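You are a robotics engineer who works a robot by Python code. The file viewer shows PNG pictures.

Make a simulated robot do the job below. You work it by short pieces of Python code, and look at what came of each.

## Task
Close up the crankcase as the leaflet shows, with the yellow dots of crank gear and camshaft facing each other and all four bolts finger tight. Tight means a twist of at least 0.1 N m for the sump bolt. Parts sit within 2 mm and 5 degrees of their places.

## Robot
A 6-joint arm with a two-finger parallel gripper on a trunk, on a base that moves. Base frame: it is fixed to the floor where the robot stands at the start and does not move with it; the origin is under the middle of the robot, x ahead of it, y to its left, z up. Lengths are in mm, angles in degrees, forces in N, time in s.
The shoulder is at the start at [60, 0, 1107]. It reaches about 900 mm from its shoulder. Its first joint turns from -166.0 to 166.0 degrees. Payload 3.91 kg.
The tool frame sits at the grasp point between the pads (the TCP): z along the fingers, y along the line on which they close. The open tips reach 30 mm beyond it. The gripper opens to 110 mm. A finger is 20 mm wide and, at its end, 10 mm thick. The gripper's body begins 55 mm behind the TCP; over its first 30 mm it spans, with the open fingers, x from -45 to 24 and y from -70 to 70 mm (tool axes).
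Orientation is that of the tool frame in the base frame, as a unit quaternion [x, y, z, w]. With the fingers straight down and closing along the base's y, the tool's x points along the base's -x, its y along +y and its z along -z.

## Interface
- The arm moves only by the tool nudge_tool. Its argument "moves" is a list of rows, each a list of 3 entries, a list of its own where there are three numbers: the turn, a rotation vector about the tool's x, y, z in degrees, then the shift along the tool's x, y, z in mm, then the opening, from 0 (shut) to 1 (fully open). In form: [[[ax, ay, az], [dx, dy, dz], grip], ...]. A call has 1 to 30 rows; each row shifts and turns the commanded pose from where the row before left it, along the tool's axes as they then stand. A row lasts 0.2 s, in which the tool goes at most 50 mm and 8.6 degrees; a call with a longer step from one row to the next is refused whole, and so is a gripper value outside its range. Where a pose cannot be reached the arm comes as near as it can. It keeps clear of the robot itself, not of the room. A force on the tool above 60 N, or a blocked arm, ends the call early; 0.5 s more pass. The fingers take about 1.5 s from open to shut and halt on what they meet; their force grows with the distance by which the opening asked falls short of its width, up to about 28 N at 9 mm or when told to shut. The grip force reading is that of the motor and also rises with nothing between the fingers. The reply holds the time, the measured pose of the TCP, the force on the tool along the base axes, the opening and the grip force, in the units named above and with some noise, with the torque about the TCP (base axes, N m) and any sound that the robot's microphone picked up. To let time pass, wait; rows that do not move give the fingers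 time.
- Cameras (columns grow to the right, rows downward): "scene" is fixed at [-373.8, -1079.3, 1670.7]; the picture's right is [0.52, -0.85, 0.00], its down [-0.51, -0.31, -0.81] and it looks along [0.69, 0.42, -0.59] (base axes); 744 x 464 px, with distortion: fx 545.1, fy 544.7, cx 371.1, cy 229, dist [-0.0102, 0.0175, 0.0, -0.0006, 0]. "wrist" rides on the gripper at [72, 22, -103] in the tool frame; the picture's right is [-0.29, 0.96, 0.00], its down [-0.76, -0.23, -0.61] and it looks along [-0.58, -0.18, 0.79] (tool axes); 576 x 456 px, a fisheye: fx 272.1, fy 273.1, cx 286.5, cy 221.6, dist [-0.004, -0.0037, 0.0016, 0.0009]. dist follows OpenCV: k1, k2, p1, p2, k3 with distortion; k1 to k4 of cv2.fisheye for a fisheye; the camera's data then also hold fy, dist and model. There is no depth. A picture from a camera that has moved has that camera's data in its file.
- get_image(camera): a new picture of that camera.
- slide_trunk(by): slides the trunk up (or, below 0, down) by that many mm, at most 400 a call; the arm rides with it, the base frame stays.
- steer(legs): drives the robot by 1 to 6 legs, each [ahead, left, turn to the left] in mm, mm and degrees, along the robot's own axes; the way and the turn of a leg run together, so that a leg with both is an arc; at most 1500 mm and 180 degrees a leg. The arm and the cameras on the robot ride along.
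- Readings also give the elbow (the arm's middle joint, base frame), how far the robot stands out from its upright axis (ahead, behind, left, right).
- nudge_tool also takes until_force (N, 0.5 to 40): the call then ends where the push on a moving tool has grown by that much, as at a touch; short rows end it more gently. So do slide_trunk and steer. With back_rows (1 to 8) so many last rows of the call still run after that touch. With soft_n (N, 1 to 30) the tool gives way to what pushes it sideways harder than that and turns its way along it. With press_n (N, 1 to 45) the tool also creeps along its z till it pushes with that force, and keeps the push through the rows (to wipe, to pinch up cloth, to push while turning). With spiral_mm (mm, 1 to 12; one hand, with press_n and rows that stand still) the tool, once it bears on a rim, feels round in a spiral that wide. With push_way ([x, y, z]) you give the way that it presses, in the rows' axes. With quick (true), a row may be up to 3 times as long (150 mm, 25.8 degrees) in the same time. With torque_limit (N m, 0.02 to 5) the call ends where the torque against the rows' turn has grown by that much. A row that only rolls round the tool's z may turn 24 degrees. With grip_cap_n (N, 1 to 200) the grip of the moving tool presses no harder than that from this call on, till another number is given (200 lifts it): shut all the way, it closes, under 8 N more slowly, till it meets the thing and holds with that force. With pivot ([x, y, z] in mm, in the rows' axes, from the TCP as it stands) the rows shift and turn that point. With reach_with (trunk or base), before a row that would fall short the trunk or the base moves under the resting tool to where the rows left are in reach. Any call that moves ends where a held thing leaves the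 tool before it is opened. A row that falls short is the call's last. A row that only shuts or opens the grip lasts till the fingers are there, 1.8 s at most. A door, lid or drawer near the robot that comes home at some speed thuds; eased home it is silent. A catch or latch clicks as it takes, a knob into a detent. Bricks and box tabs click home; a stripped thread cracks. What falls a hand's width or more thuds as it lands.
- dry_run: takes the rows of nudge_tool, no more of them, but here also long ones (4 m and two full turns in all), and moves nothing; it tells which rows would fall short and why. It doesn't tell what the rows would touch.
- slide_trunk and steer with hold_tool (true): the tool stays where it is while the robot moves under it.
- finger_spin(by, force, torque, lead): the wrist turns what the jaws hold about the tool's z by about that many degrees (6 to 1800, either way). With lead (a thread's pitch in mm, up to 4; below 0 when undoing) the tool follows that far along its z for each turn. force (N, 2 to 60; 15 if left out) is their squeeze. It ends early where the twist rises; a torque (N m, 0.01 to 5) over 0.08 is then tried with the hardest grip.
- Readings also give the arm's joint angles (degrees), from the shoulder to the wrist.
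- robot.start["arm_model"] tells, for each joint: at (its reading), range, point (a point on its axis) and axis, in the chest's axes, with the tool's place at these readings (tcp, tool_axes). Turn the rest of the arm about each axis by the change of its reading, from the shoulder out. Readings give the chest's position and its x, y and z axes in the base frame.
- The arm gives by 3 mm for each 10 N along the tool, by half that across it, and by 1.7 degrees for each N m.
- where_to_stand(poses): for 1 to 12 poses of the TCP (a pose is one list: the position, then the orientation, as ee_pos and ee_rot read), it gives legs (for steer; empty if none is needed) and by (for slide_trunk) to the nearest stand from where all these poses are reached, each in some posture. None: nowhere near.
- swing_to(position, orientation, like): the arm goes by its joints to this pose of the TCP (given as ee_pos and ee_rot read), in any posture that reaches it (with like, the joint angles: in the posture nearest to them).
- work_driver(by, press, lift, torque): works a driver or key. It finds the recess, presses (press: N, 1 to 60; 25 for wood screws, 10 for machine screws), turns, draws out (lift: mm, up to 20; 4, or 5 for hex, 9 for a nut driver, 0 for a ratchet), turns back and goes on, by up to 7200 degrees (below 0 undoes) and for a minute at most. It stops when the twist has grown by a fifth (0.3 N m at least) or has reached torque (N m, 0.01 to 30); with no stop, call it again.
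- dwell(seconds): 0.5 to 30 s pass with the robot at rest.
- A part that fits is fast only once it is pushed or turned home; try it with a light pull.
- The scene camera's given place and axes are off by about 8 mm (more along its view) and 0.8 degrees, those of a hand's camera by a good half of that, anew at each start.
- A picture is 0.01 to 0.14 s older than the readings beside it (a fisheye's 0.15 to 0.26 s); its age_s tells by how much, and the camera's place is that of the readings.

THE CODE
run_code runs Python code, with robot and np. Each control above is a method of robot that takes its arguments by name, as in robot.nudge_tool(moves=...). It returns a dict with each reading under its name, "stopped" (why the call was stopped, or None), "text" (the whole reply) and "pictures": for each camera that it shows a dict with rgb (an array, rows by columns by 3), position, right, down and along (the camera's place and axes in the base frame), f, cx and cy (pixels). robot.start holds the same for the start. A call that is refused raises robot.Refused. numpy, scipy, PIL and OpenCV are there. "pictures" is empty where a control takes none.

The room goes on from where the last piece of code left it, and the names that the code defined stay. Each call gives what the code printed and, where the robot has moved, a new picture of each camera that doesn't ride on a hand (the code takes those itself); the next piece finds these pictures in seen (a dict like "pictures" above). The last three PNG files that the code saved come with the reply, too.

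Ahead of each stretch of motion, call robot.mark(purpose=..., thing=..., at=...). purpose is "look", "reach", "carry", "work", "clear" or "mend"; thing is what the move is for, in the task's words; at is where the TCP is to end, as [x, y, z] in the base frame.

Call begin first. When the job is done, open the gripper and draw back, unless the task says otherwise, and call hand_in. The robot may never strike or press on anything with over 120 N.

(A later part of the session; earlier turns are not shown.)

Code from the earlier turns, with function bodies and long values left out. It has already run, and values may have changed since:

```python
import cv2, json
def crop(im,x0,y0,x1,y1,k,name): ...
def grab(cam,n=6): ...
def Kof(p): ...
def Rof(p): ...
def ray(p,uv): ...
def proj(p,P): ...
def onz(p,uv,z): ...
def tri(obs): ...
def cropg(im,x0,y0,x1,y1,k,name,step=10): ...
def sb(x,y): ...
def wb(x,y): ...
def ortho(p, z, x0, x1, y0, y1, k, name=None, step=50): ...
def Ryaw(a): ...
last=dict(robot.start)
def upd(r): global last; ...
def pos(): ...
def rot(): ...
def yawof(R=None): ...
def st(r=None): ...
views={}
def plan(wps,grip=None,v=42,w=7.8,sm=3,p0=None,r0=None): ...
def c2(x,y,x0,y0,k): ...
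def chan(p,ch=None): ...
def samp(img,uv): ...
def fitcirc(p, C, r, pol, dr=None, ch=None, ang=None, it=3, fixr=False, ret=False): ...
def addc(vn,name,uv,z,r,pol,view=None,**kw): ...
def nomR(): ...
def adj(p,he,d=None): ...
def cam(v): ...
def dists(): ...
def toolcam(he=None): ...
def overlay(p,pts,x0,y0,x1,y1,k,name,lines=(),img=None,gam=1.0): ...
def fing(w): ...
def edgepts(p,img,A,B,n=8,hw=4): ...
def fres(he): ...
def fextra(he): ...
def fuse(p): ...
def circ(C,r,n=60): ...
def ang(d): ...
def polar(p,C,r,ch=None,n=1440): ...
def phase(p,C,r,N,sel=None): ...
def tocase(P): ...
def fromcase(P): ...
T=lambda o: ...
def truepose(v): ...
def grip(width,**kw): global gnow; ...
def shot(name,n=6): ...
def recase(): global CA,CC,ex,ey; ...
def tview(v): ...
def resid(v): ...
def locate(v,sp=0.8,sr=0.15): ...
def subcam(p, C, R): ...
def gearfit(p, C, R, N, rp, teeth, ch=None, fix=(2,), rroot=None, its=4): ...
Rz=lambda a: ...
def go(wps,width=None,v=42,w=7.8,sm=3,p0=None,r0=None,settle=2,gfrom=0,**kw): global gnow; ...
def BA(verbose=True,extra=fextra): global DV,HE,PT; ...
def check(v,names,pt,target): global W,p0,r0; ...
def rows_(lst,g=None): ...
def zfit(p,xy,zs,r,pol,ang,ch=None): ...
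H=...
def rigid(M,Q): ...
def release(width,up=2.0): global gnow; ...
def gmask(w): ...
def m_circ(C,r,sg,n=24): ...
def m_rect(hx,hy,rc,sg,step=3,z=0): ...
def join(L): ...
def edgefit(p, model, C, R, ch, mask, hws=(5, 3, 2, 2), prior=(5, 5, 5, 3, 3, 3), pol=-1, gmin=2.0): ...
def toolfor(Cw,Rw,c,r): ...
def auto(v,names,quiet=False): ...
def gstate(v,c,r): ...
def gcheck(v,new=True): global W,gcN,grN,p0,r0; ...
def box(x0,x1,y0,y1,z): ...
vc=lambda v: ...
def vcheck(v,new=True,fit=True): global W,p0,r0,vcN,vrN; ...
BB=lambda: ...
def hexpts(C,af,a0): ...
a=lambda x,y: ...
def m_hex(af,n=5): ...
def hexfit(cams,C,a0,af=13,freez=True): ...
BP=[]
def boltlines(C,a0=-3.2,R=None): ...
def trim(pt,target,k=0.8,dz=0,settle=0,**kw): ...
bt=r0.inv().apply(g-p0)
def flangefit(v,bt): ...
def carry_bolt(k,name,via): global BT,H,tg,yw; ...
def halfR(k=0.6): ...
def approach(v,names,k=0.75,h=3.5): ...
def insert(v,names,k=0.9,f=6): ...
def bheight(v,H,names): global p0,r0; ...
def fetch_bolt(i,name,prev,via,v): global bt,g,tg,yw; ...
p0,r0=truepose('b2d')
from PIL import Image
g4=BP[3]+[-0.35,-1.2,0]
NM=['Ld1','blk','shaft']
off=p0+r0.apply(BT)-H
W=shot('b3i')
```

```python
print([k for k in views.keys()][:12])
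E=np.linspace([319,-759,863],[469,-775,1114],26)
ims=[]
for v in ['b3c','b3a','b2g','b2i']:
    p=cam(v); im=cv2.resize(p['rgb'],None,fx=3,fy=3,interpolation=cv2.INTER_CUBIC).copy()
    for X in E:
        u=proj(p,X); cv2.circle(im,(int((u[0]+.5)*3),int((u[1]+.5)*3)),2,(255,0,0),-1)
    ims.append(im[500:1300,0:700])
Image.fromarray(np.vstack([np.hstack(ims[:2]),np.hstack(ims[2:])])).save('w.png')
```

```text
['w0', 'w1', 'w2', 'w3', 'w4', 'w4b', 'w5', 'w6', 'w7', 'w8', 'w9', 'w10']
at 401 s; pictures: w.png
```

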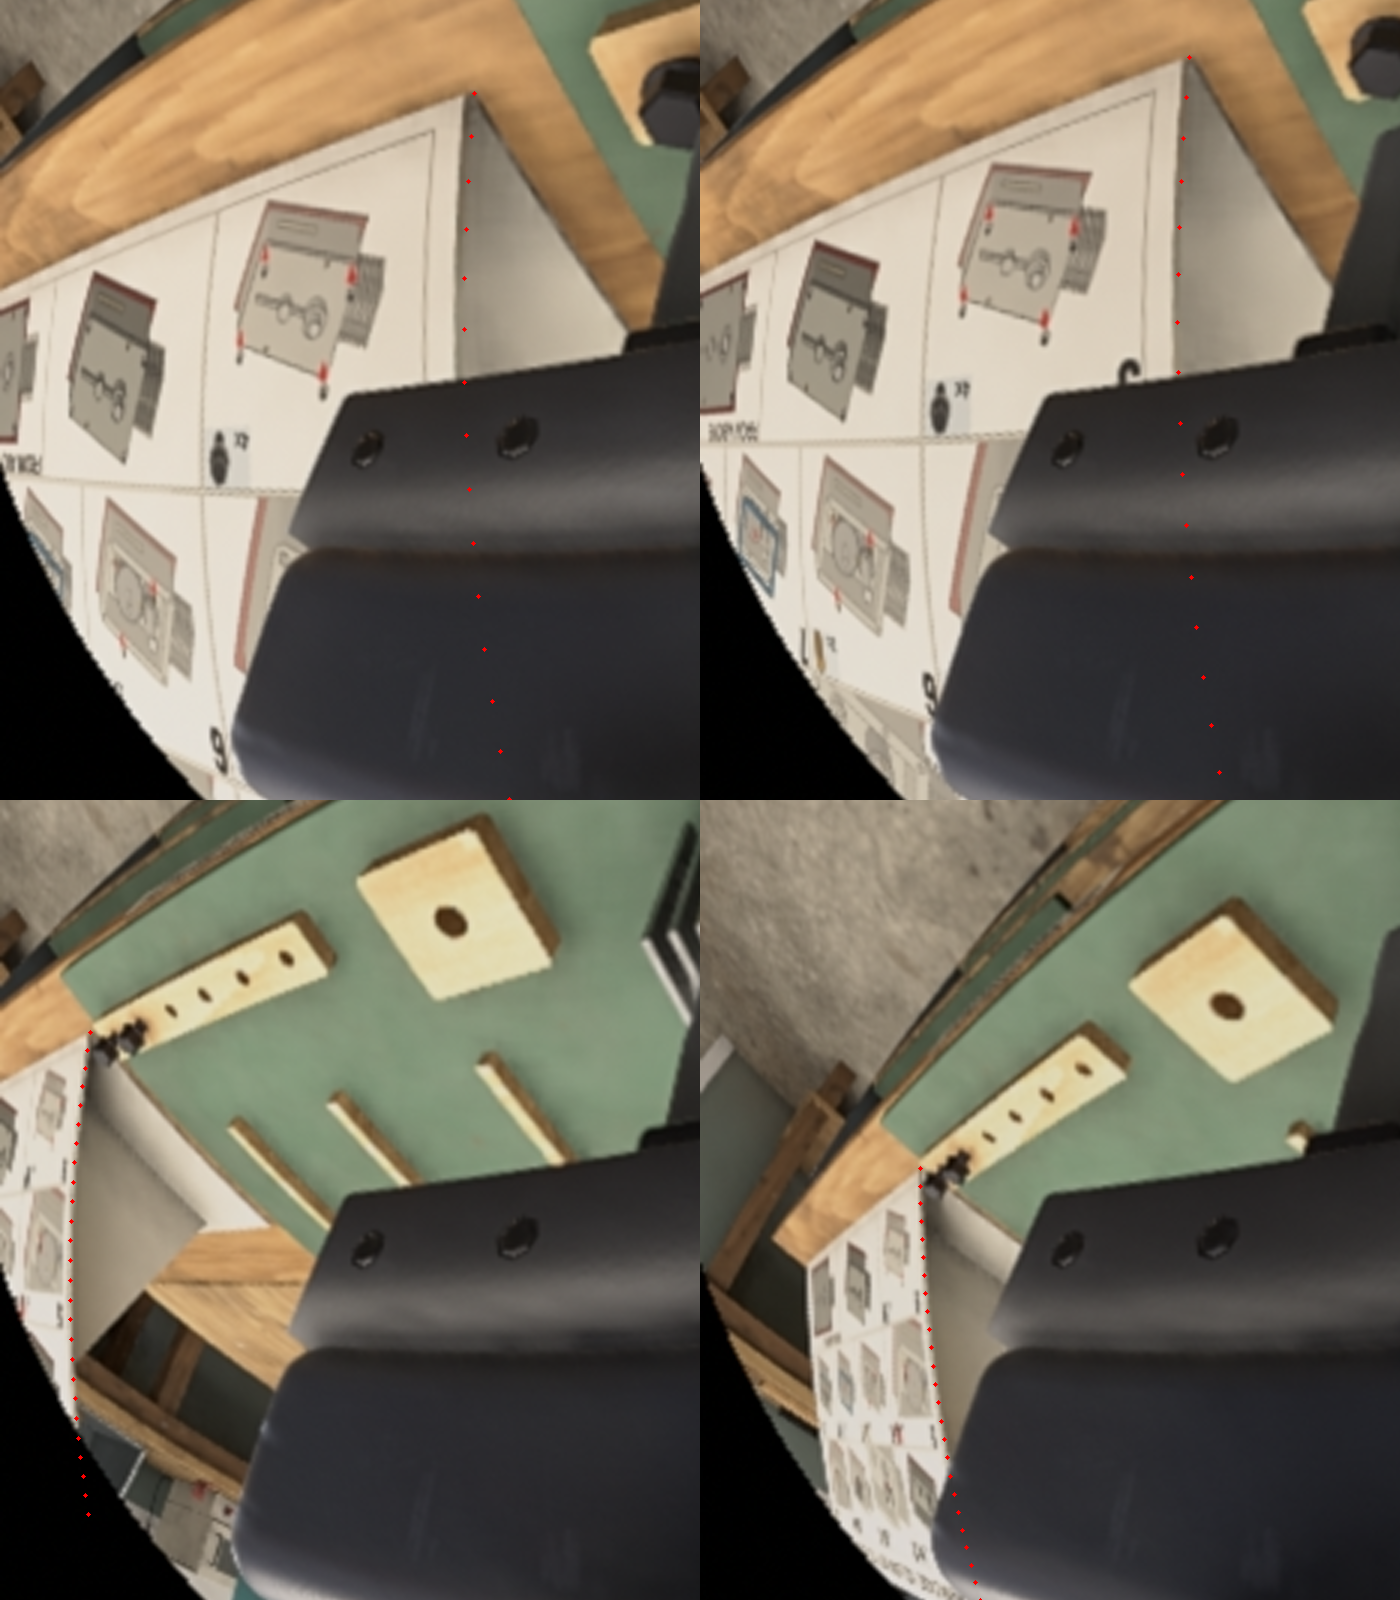

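```python
BP[3]=np.array([327.0,-697.5,896.2])
ok=fetch_bolt(3,'fourth bolt','third bolt',[([331,-450,1062],None)],'b4'); print(ok)
Image.fromarray(W['rgb']).resize((1152,912),Image.BICUBIC).save('w.png')
```

```text
t 406.3 pos [330.0, -698.9, 937.3] ypr [-3.21 -0.34 -0.01] F [0.4, -0.1, -0.4] T [0.01, 0.01, 0.0] w 23.9 ff 0.0 stop None
    ['mean force: [0.12, -0.19, 0.09]', "joints allow a turn about the tool's z of: [220.0, -120.0]"]
b4a blk [ 0.52 -1.19  0.  ] r 7.20 e 0.65 REJECTED
b4a DV [ 0.05 -0.69  0.07  0.02 -0.    0.03] pose [ 329.58 -699.18  936.83] [-3.2  -0.29  0.07] offset from target [ 3.94 -1.6  14.49]
(array([ 326.64, -697.95,  896.15]), np.float64(-0.9503586205953889), np.float64(12.637496224779103), np.float64(3.4371356768910544))
t 407.4 pos [327.2, -696.5, 922.0] ypr [-3.21 -0.34 -0.01] F [-0.3, -0.8, -0.3] T [0.01, -0.03, 0.01] w 23.9 ff 0.1 stop None
    ['mean force: [-0.22, 0.26, -0.2]', "joints allow a turn about the tool's z of: [220.0, -120.0]"]
b4b blk [0.9  0.05 0.  ] r 5.20 e 0.73 REJECTED
b4b DV [-0.52  0.1   0.6   0.1   0.01  0.1 ] pose [ 326.12 -695.3   922.92] [-3.14 -0.23  0.15] offset from target [0.47 2.32 0.57]
(array([ 326.83, -697.53,  896.15]), np.float64(-5.74086303968108), np.float64(12.584131527137071), np.float64(3.5938638871787365))
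t 408.0 pos [325.7, -698.1, 921.7] ypr [-3.21 -0.34 -0.01] F [0.4, -0.4, 0.1] T [0.01, 0.02, 0.01] w 23.9 ff 0.0 stop None
    ["joints allow a turn about the tool's z of: [220.0, -120.0]"]
t 408.7 pos [326.0, -698.4, 921.9] ypr [-2.86  0.12 -0.11] F [0.4, 0.1, 0.8] T [0.03, 0.02, 0.03] w 12.0 ff 27.5 stop None
    ['mean force: [-0.4, 0.1, 0.9]', "joints allow a turn about the tool's z of: [220.0, -120.0]"]
b4c blk [ 1.57 -0.43  0.  ] r 8.31 e 0.72 REJECTED
b4c DV [-0.48  0.56  0.56  0.07  0.01  0.11] pose [ 325.74 -697.15  922.75] [-2.84  0.15  0.03] offset from target [-0.28 -0.    0.4 ]
[-1.18 -0.33 26.59] (array([-1.33, -0.16, 35.49]), 8, np.float64(0.07133087268657916))
True
at 409 s; pictures: scene, w.png
```

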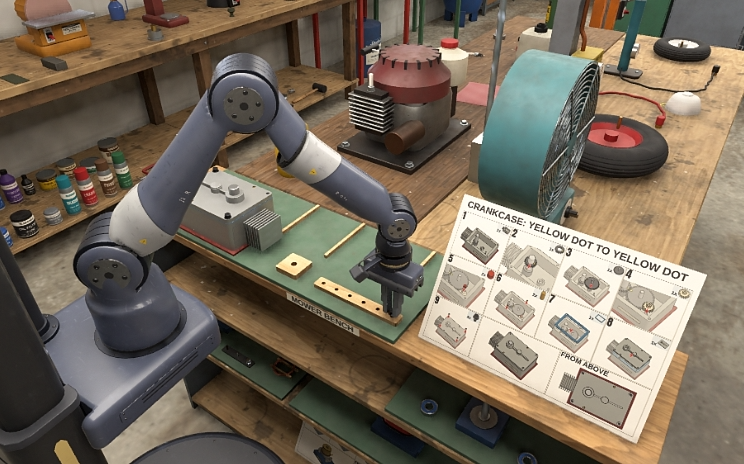

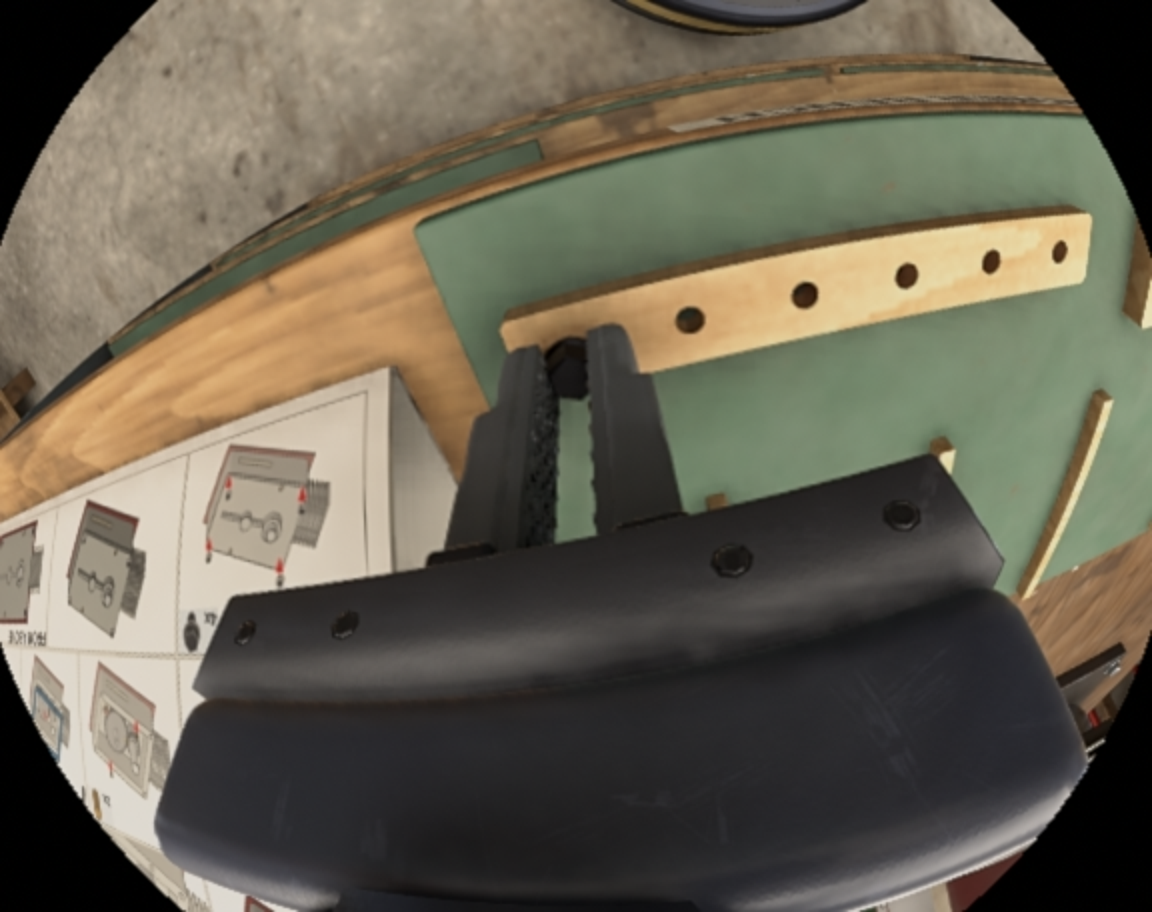

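```python
carry_bolt('3','fourth bolt',[398,-460,1068]); BT[2]=bt[2]+25
NM=['L3','Ld1','blk','h1']
check('b4d',NM,BT,H)
Image.fromarray(W['rgb']).resize((1152,912),Image.BICUBIC).save('w.png')
```

```text
t 413.1 pos [459.9, -268.1, 1036.7] ypr [-4.47 -0.23 -0.01] F [0.2, -0.1, 0.7] T [0.03, 0.0, 0.02] w 12.0 ff 27.5 stop None
    ['mean force: [0.05, 0.08, -0.35]', "joints allow a turn about the tool's z of: [160.0, -180.0]"]
b4d Ld1 [0.7  0.84 0.  ] r 4.78 e 0.52 REJECTED
b4d DV [-0.96  1.58 -0.38  0.01  0.06  0.02] pose [ 459.   -266.26 1036.14] [-4.48 -0.13 -0.04] offset from target [-0.18  0.44 19.46]
at 413 s; pictures: scene, w.png
```

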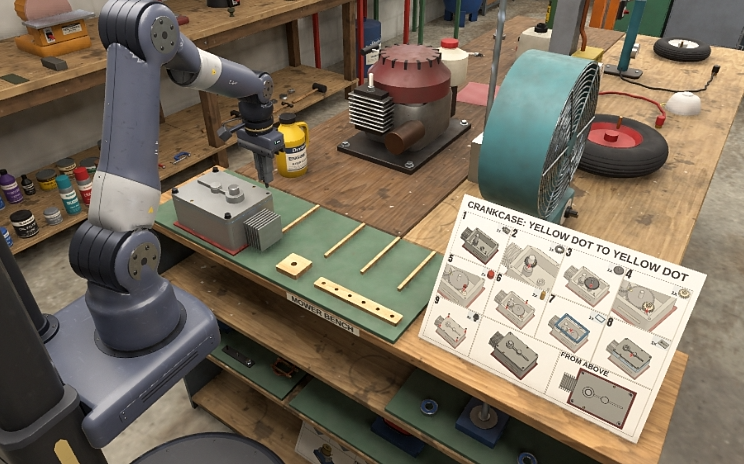

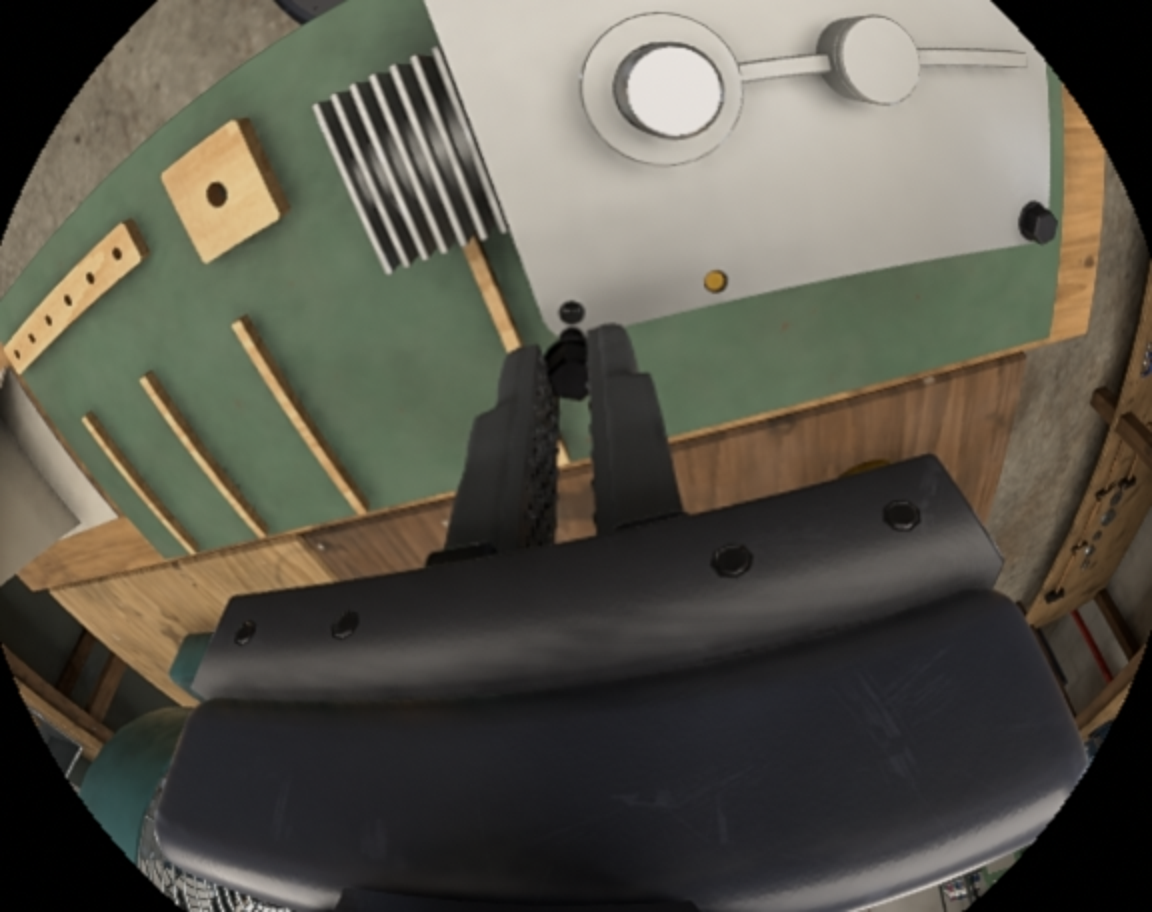

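```python
auto('b4d',['L3','Ld2','shaft','blk','h1']); p0,r0=truepose('b4d'); print(p0+r0.apply(BT)-H)
NM=['Ld2','shaft','blk','h1']
approach('b4e',NM,k=0.6)
off=p0+r0.apply(BT)-H
cropg(W['rgb'],250,130,330,210,10,'w0.png')
if np.linalg.norm(off[:2])<1.6:
    insert('b4f',NM,k=0.7); bheight('b4f',H,NM)
    cropg(W['rgb'],250,130,330,210,10,'w.png')
```

```text
b4d L3 [ 0.01 -0.18  0.  ] r 4.29 e 0.09 
b4d Ld2 [-0.03 -0.01  0.  ] r 4.23 e 0.07 
b4d shaft [0.01 0.06 0.  ] r 11.09 e 0.06 
b4d blk [-0.04  0.17  0.  ] r 6.96 e 0.11 
b4d h1 [ 0.16 -0.1   0.  ] r 4.02 e 0.14 
[-0.1   0.27 19.25]
t 414.4 pos [458.7, -269.7, 1019.6] ypr [-4.47 -0.22 -0.12] F [0.1, 0.3, 0.5] T [0.02, -0.04, 0.01] w 12.0 ff 27.8 stop None
    ['mean force: [-0.07, 0.09, -0.08]', "joints allow a turn about the tool's z of: [160.0, -180.0]"]
b4e DV [-1.04  0.23  0.13  0.05  0.06  0.03] pose [ 458.41 -268.43 1019.96] [-4.48 -0.1  -0.05] offset from target [-0.8  -1.74  3.28]
at 414 s; pictures: scene, w0.png
```

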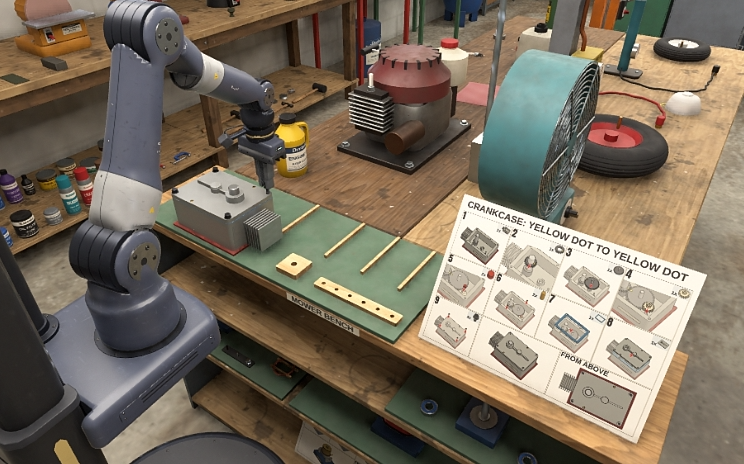

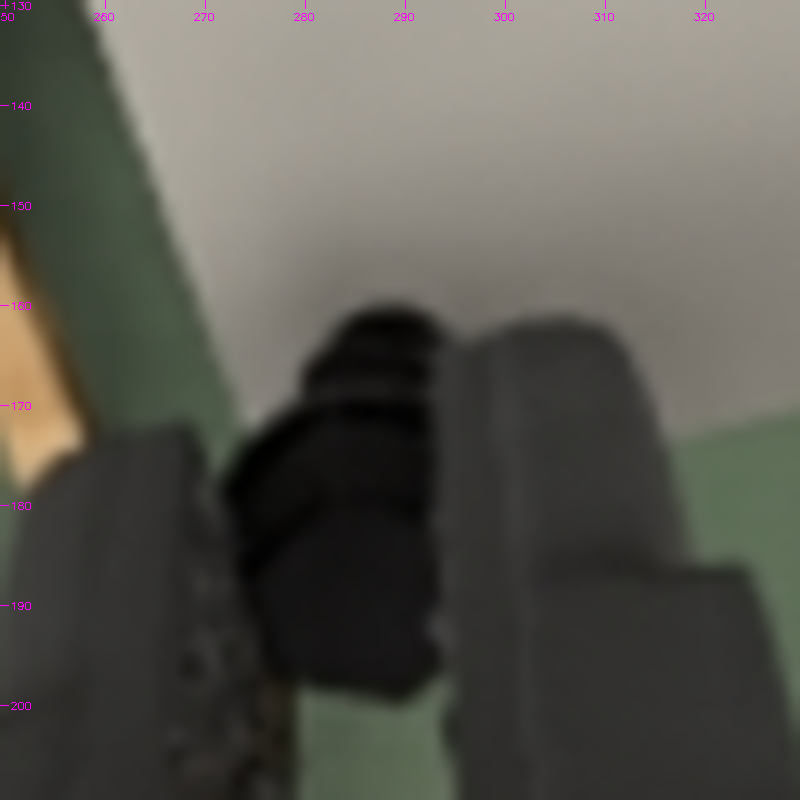

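```python
insert('b4f',NM,k=0.72); bheight('b4f',H,NM)
cropg(W['rgb'],250,130,330,210,10,'w.png')
```

```text
t 416.8 pos [460.5, -266.3, 1006.2] ypr [-4.47 -0.22 -0.12] F [1.1, -0.9, -0.8] T [0.0, -0.02, -0.05] w 12.0 ff 27.7 stop stopped in row 9: the force on the tool changed by as much as was asked; the commanded pose now lies on the row's line, as far along as the tool got
    ["joints allow a turn about the tool's z of: [160.0, -180.0]", "stopped in row 9: the force on the tool changed by as much as was asked; the commanded pose now lies on the row's line, as far along as the tool got"]
b4f DV [-1.24 -0.5   0.13  0.1   0.02 -0.  ] pose [ 459.26 -267.16 1006.01] [-4.48 -0.13 -0.03] offset from target [  0.07  -0.46 -10.67]
b4f pose [ 459.26 -267.16 1006.01] [-4.48 -0.13 -0.03] axis off [-0.56 -0.4 ] flange over cover 5.58 side miss [-0.24 -0.61] e 0.44 tips over cover 8.52
at 417 s; pictures: scene, w.png
```

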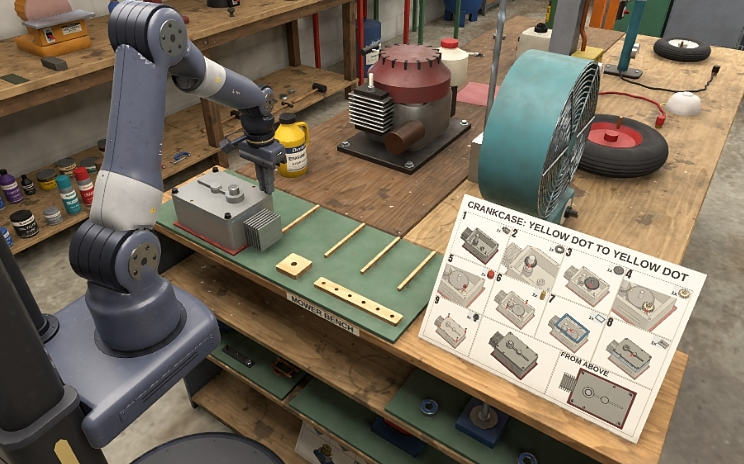

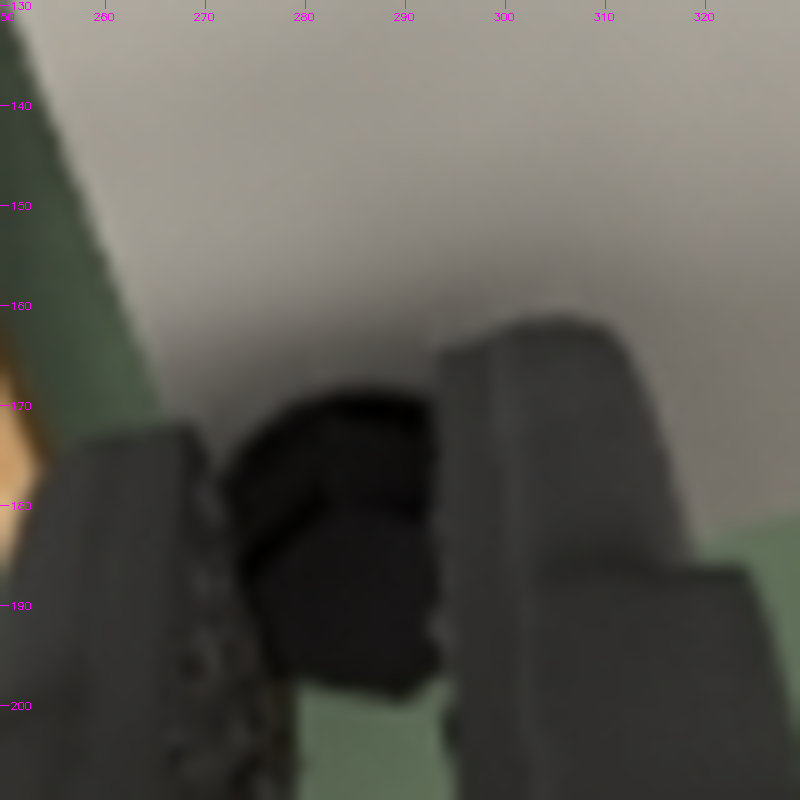

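```python
robot.mark(purpose='work',thing='fourth bolt',at=(p0+[0,0,-5]).tolist())
r=upd(robot.finger_spin(by=1800,force=15,torque=0.18,lead=1.35)); st(); gnow=last['gripper_width']/110
W=shot('b4i'); bheight('b4i',H,NM)
Image.fromarray(W['rgb']).resize((1152,912),Image.BICUBIC).save('w.png')
```

```text
t 481.8 pos [461.6, -266.4, 1002.5] ypr [94.13 -0.01 -0.32] F [-0.3, 0.5, 0.0] T [-0.03, -0.01, -0.03] w 21.0 ff 0.0 stop the twist at the wrist rose to the torque asked for
    ['mean force: [0.3, -0.32, -0.35]', 'fingers rolled: 1454.0', 'strokes: 12', 'stopped: the twist at the wrist rose to the torque asked for']
b4i shaft [ 2.2  -0.83  0.  ] r 9.89 e 0.57 REJECTED
b4i blk [-1.03 -1.2   0.  ] r 7.04 e 0.79 REJECTED
b4i h1 [ 0.21 -0.15  0.  ] r 2.64 e 0.60 REJECTED
b4i pose [ 460.44 -266.84 1001.12] [94.13 -0.04 -0.49] axis off [-0.    1.02] flange over cover 0.23 side miss [-0.01  0.  ] e 0.46 tips over cover 3.63
at 482 s; pictures: scene, w.png
```

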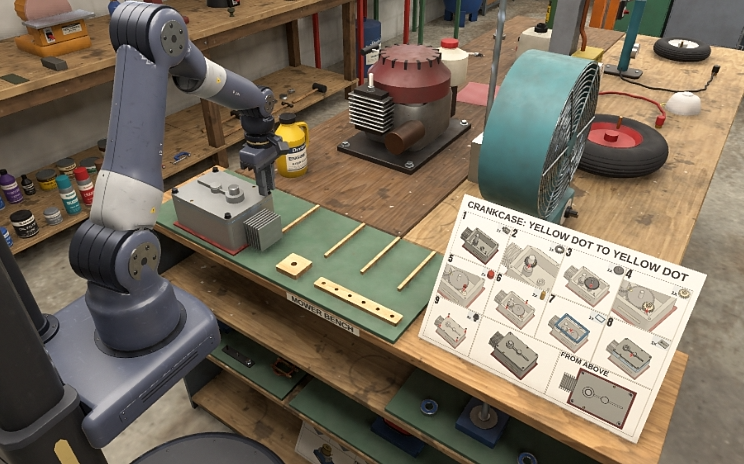

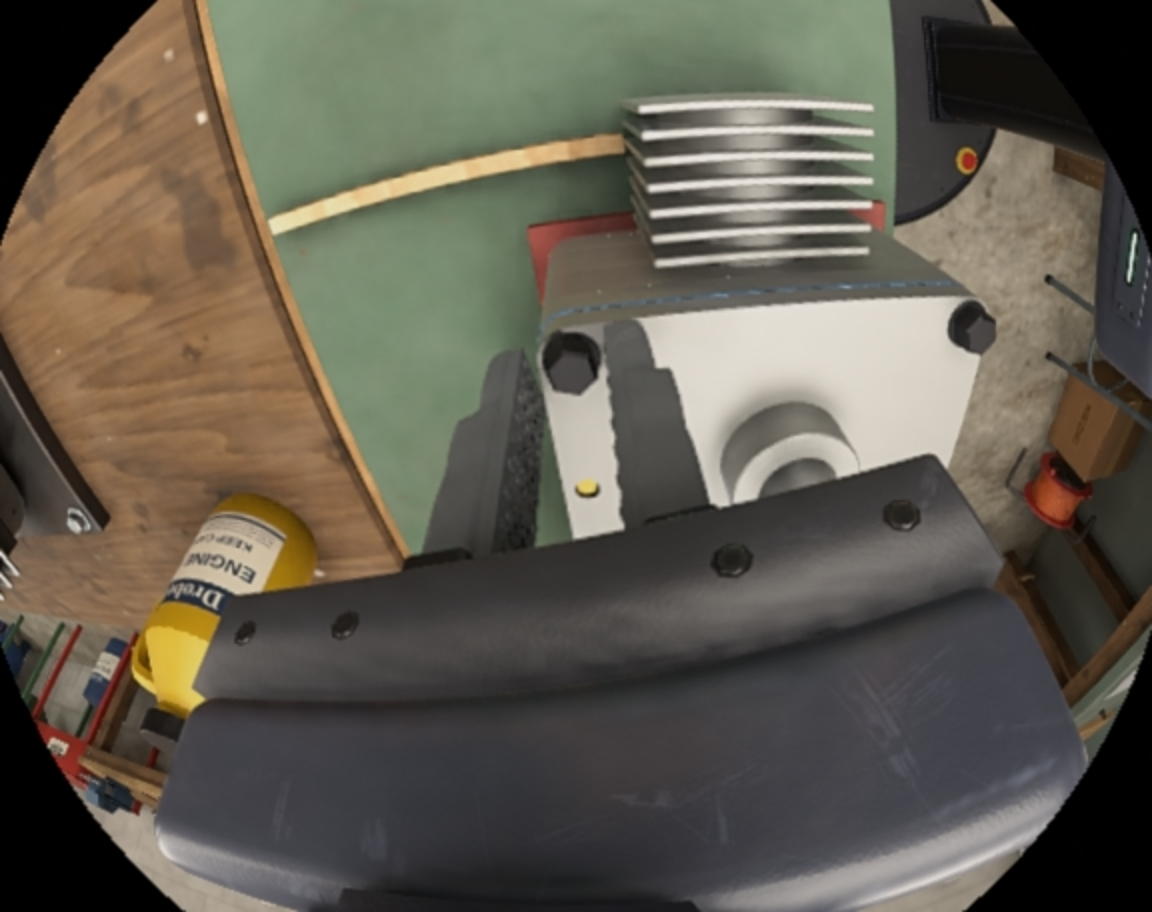

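```python
end=np.array([420,-215,1160.])
robot.mark(purpose='clear',thing='fourth bolt',at=end.tolist())
go([(p0+[0,0,70],None),(end,None)],80,p0=p0,r0=r0,gfrom=3)
W=shot('fin')
Image.fromarray(W['rgb']).resize((1152,912),Image.BICUBIC).save('w.png')
S=grab('scene',6)
a=robot.start['pictures']['scene']['rgb']
Image.fromarray(np.vstack([a,S['rgb']])).resize((1116,1392),Image.BICUBIC).save('cmp.png')
cropg(S['rgb'],160,150,300,270,7,'s.png')
```

```text
t 483.6 pos [419.3, -212.7, 1161.4] ypr [94.13 -0.34 -0.47] F [0.5, 0.2, -0.8] T [0.03, -0.01, 0.0] w 79.8 ff 0.2 stop None
    ['mean force: [-0.1, 0.19, 0.01]', "joints allow a turn about the tool's z of: [250.0, -90.0]"]
at 484 s; pictures: scene, w.png, cmp.png, s.png
```

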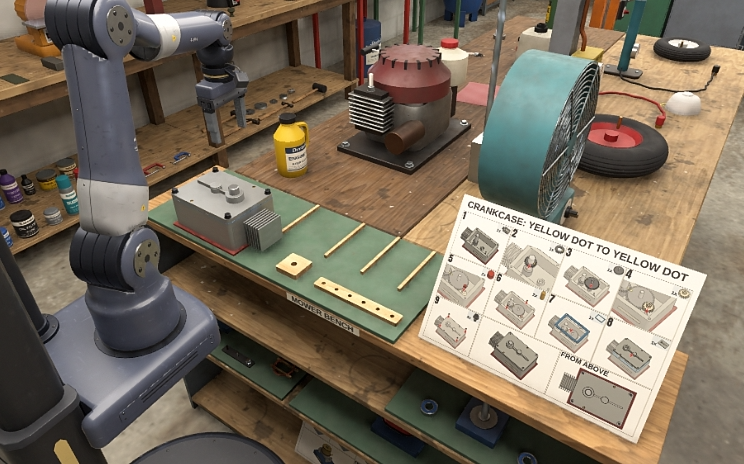

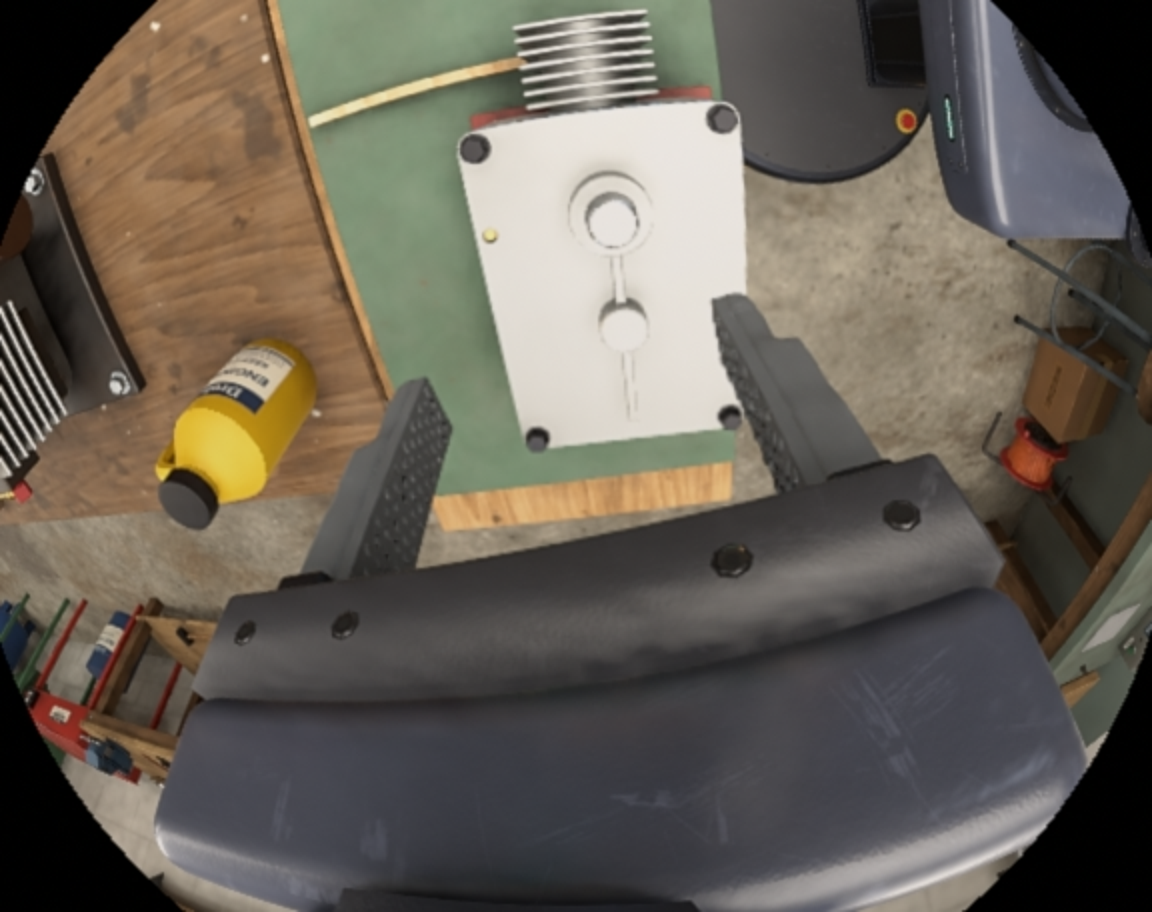

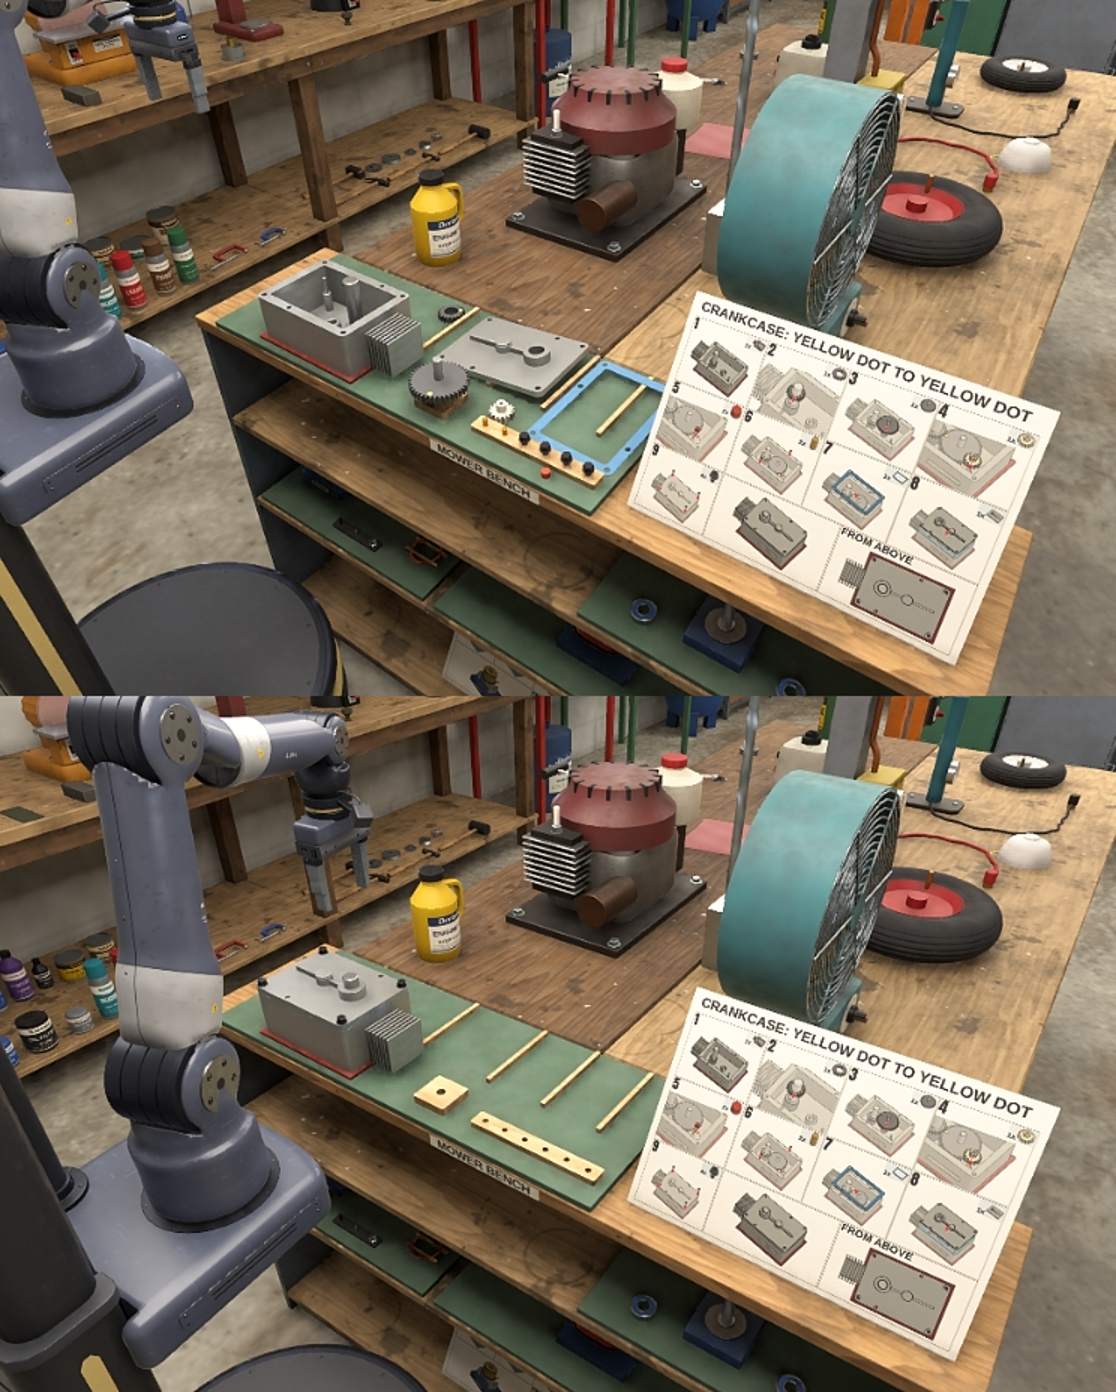

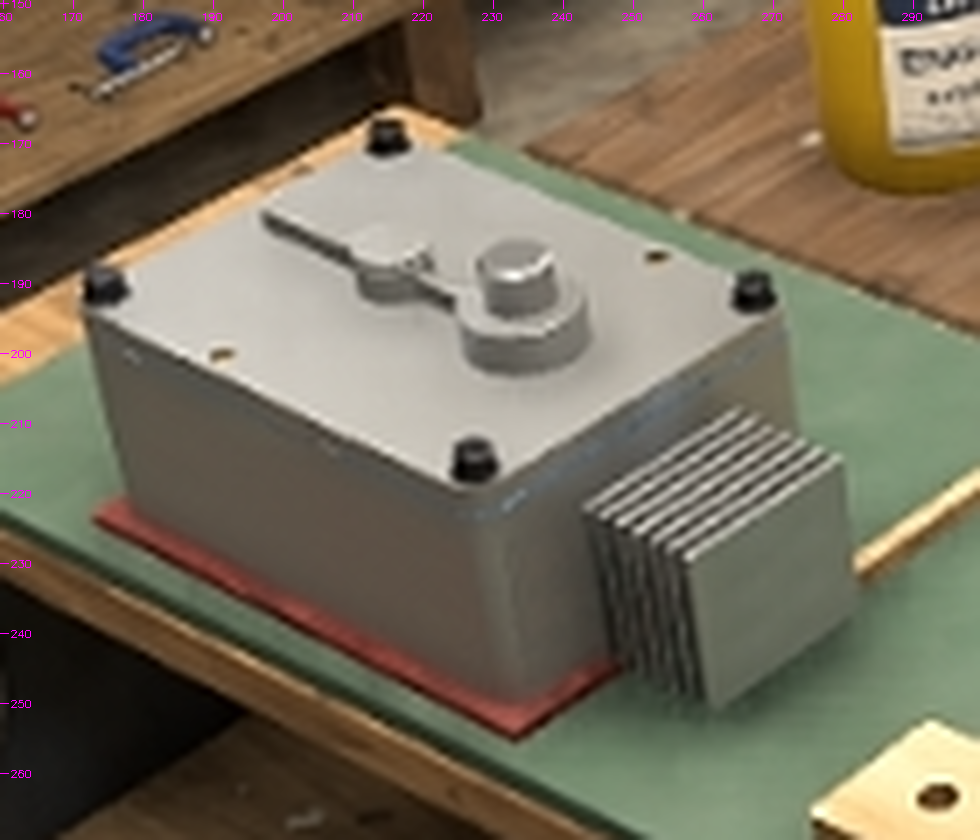

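Request:
hand_in()

```text
Handed in.
```

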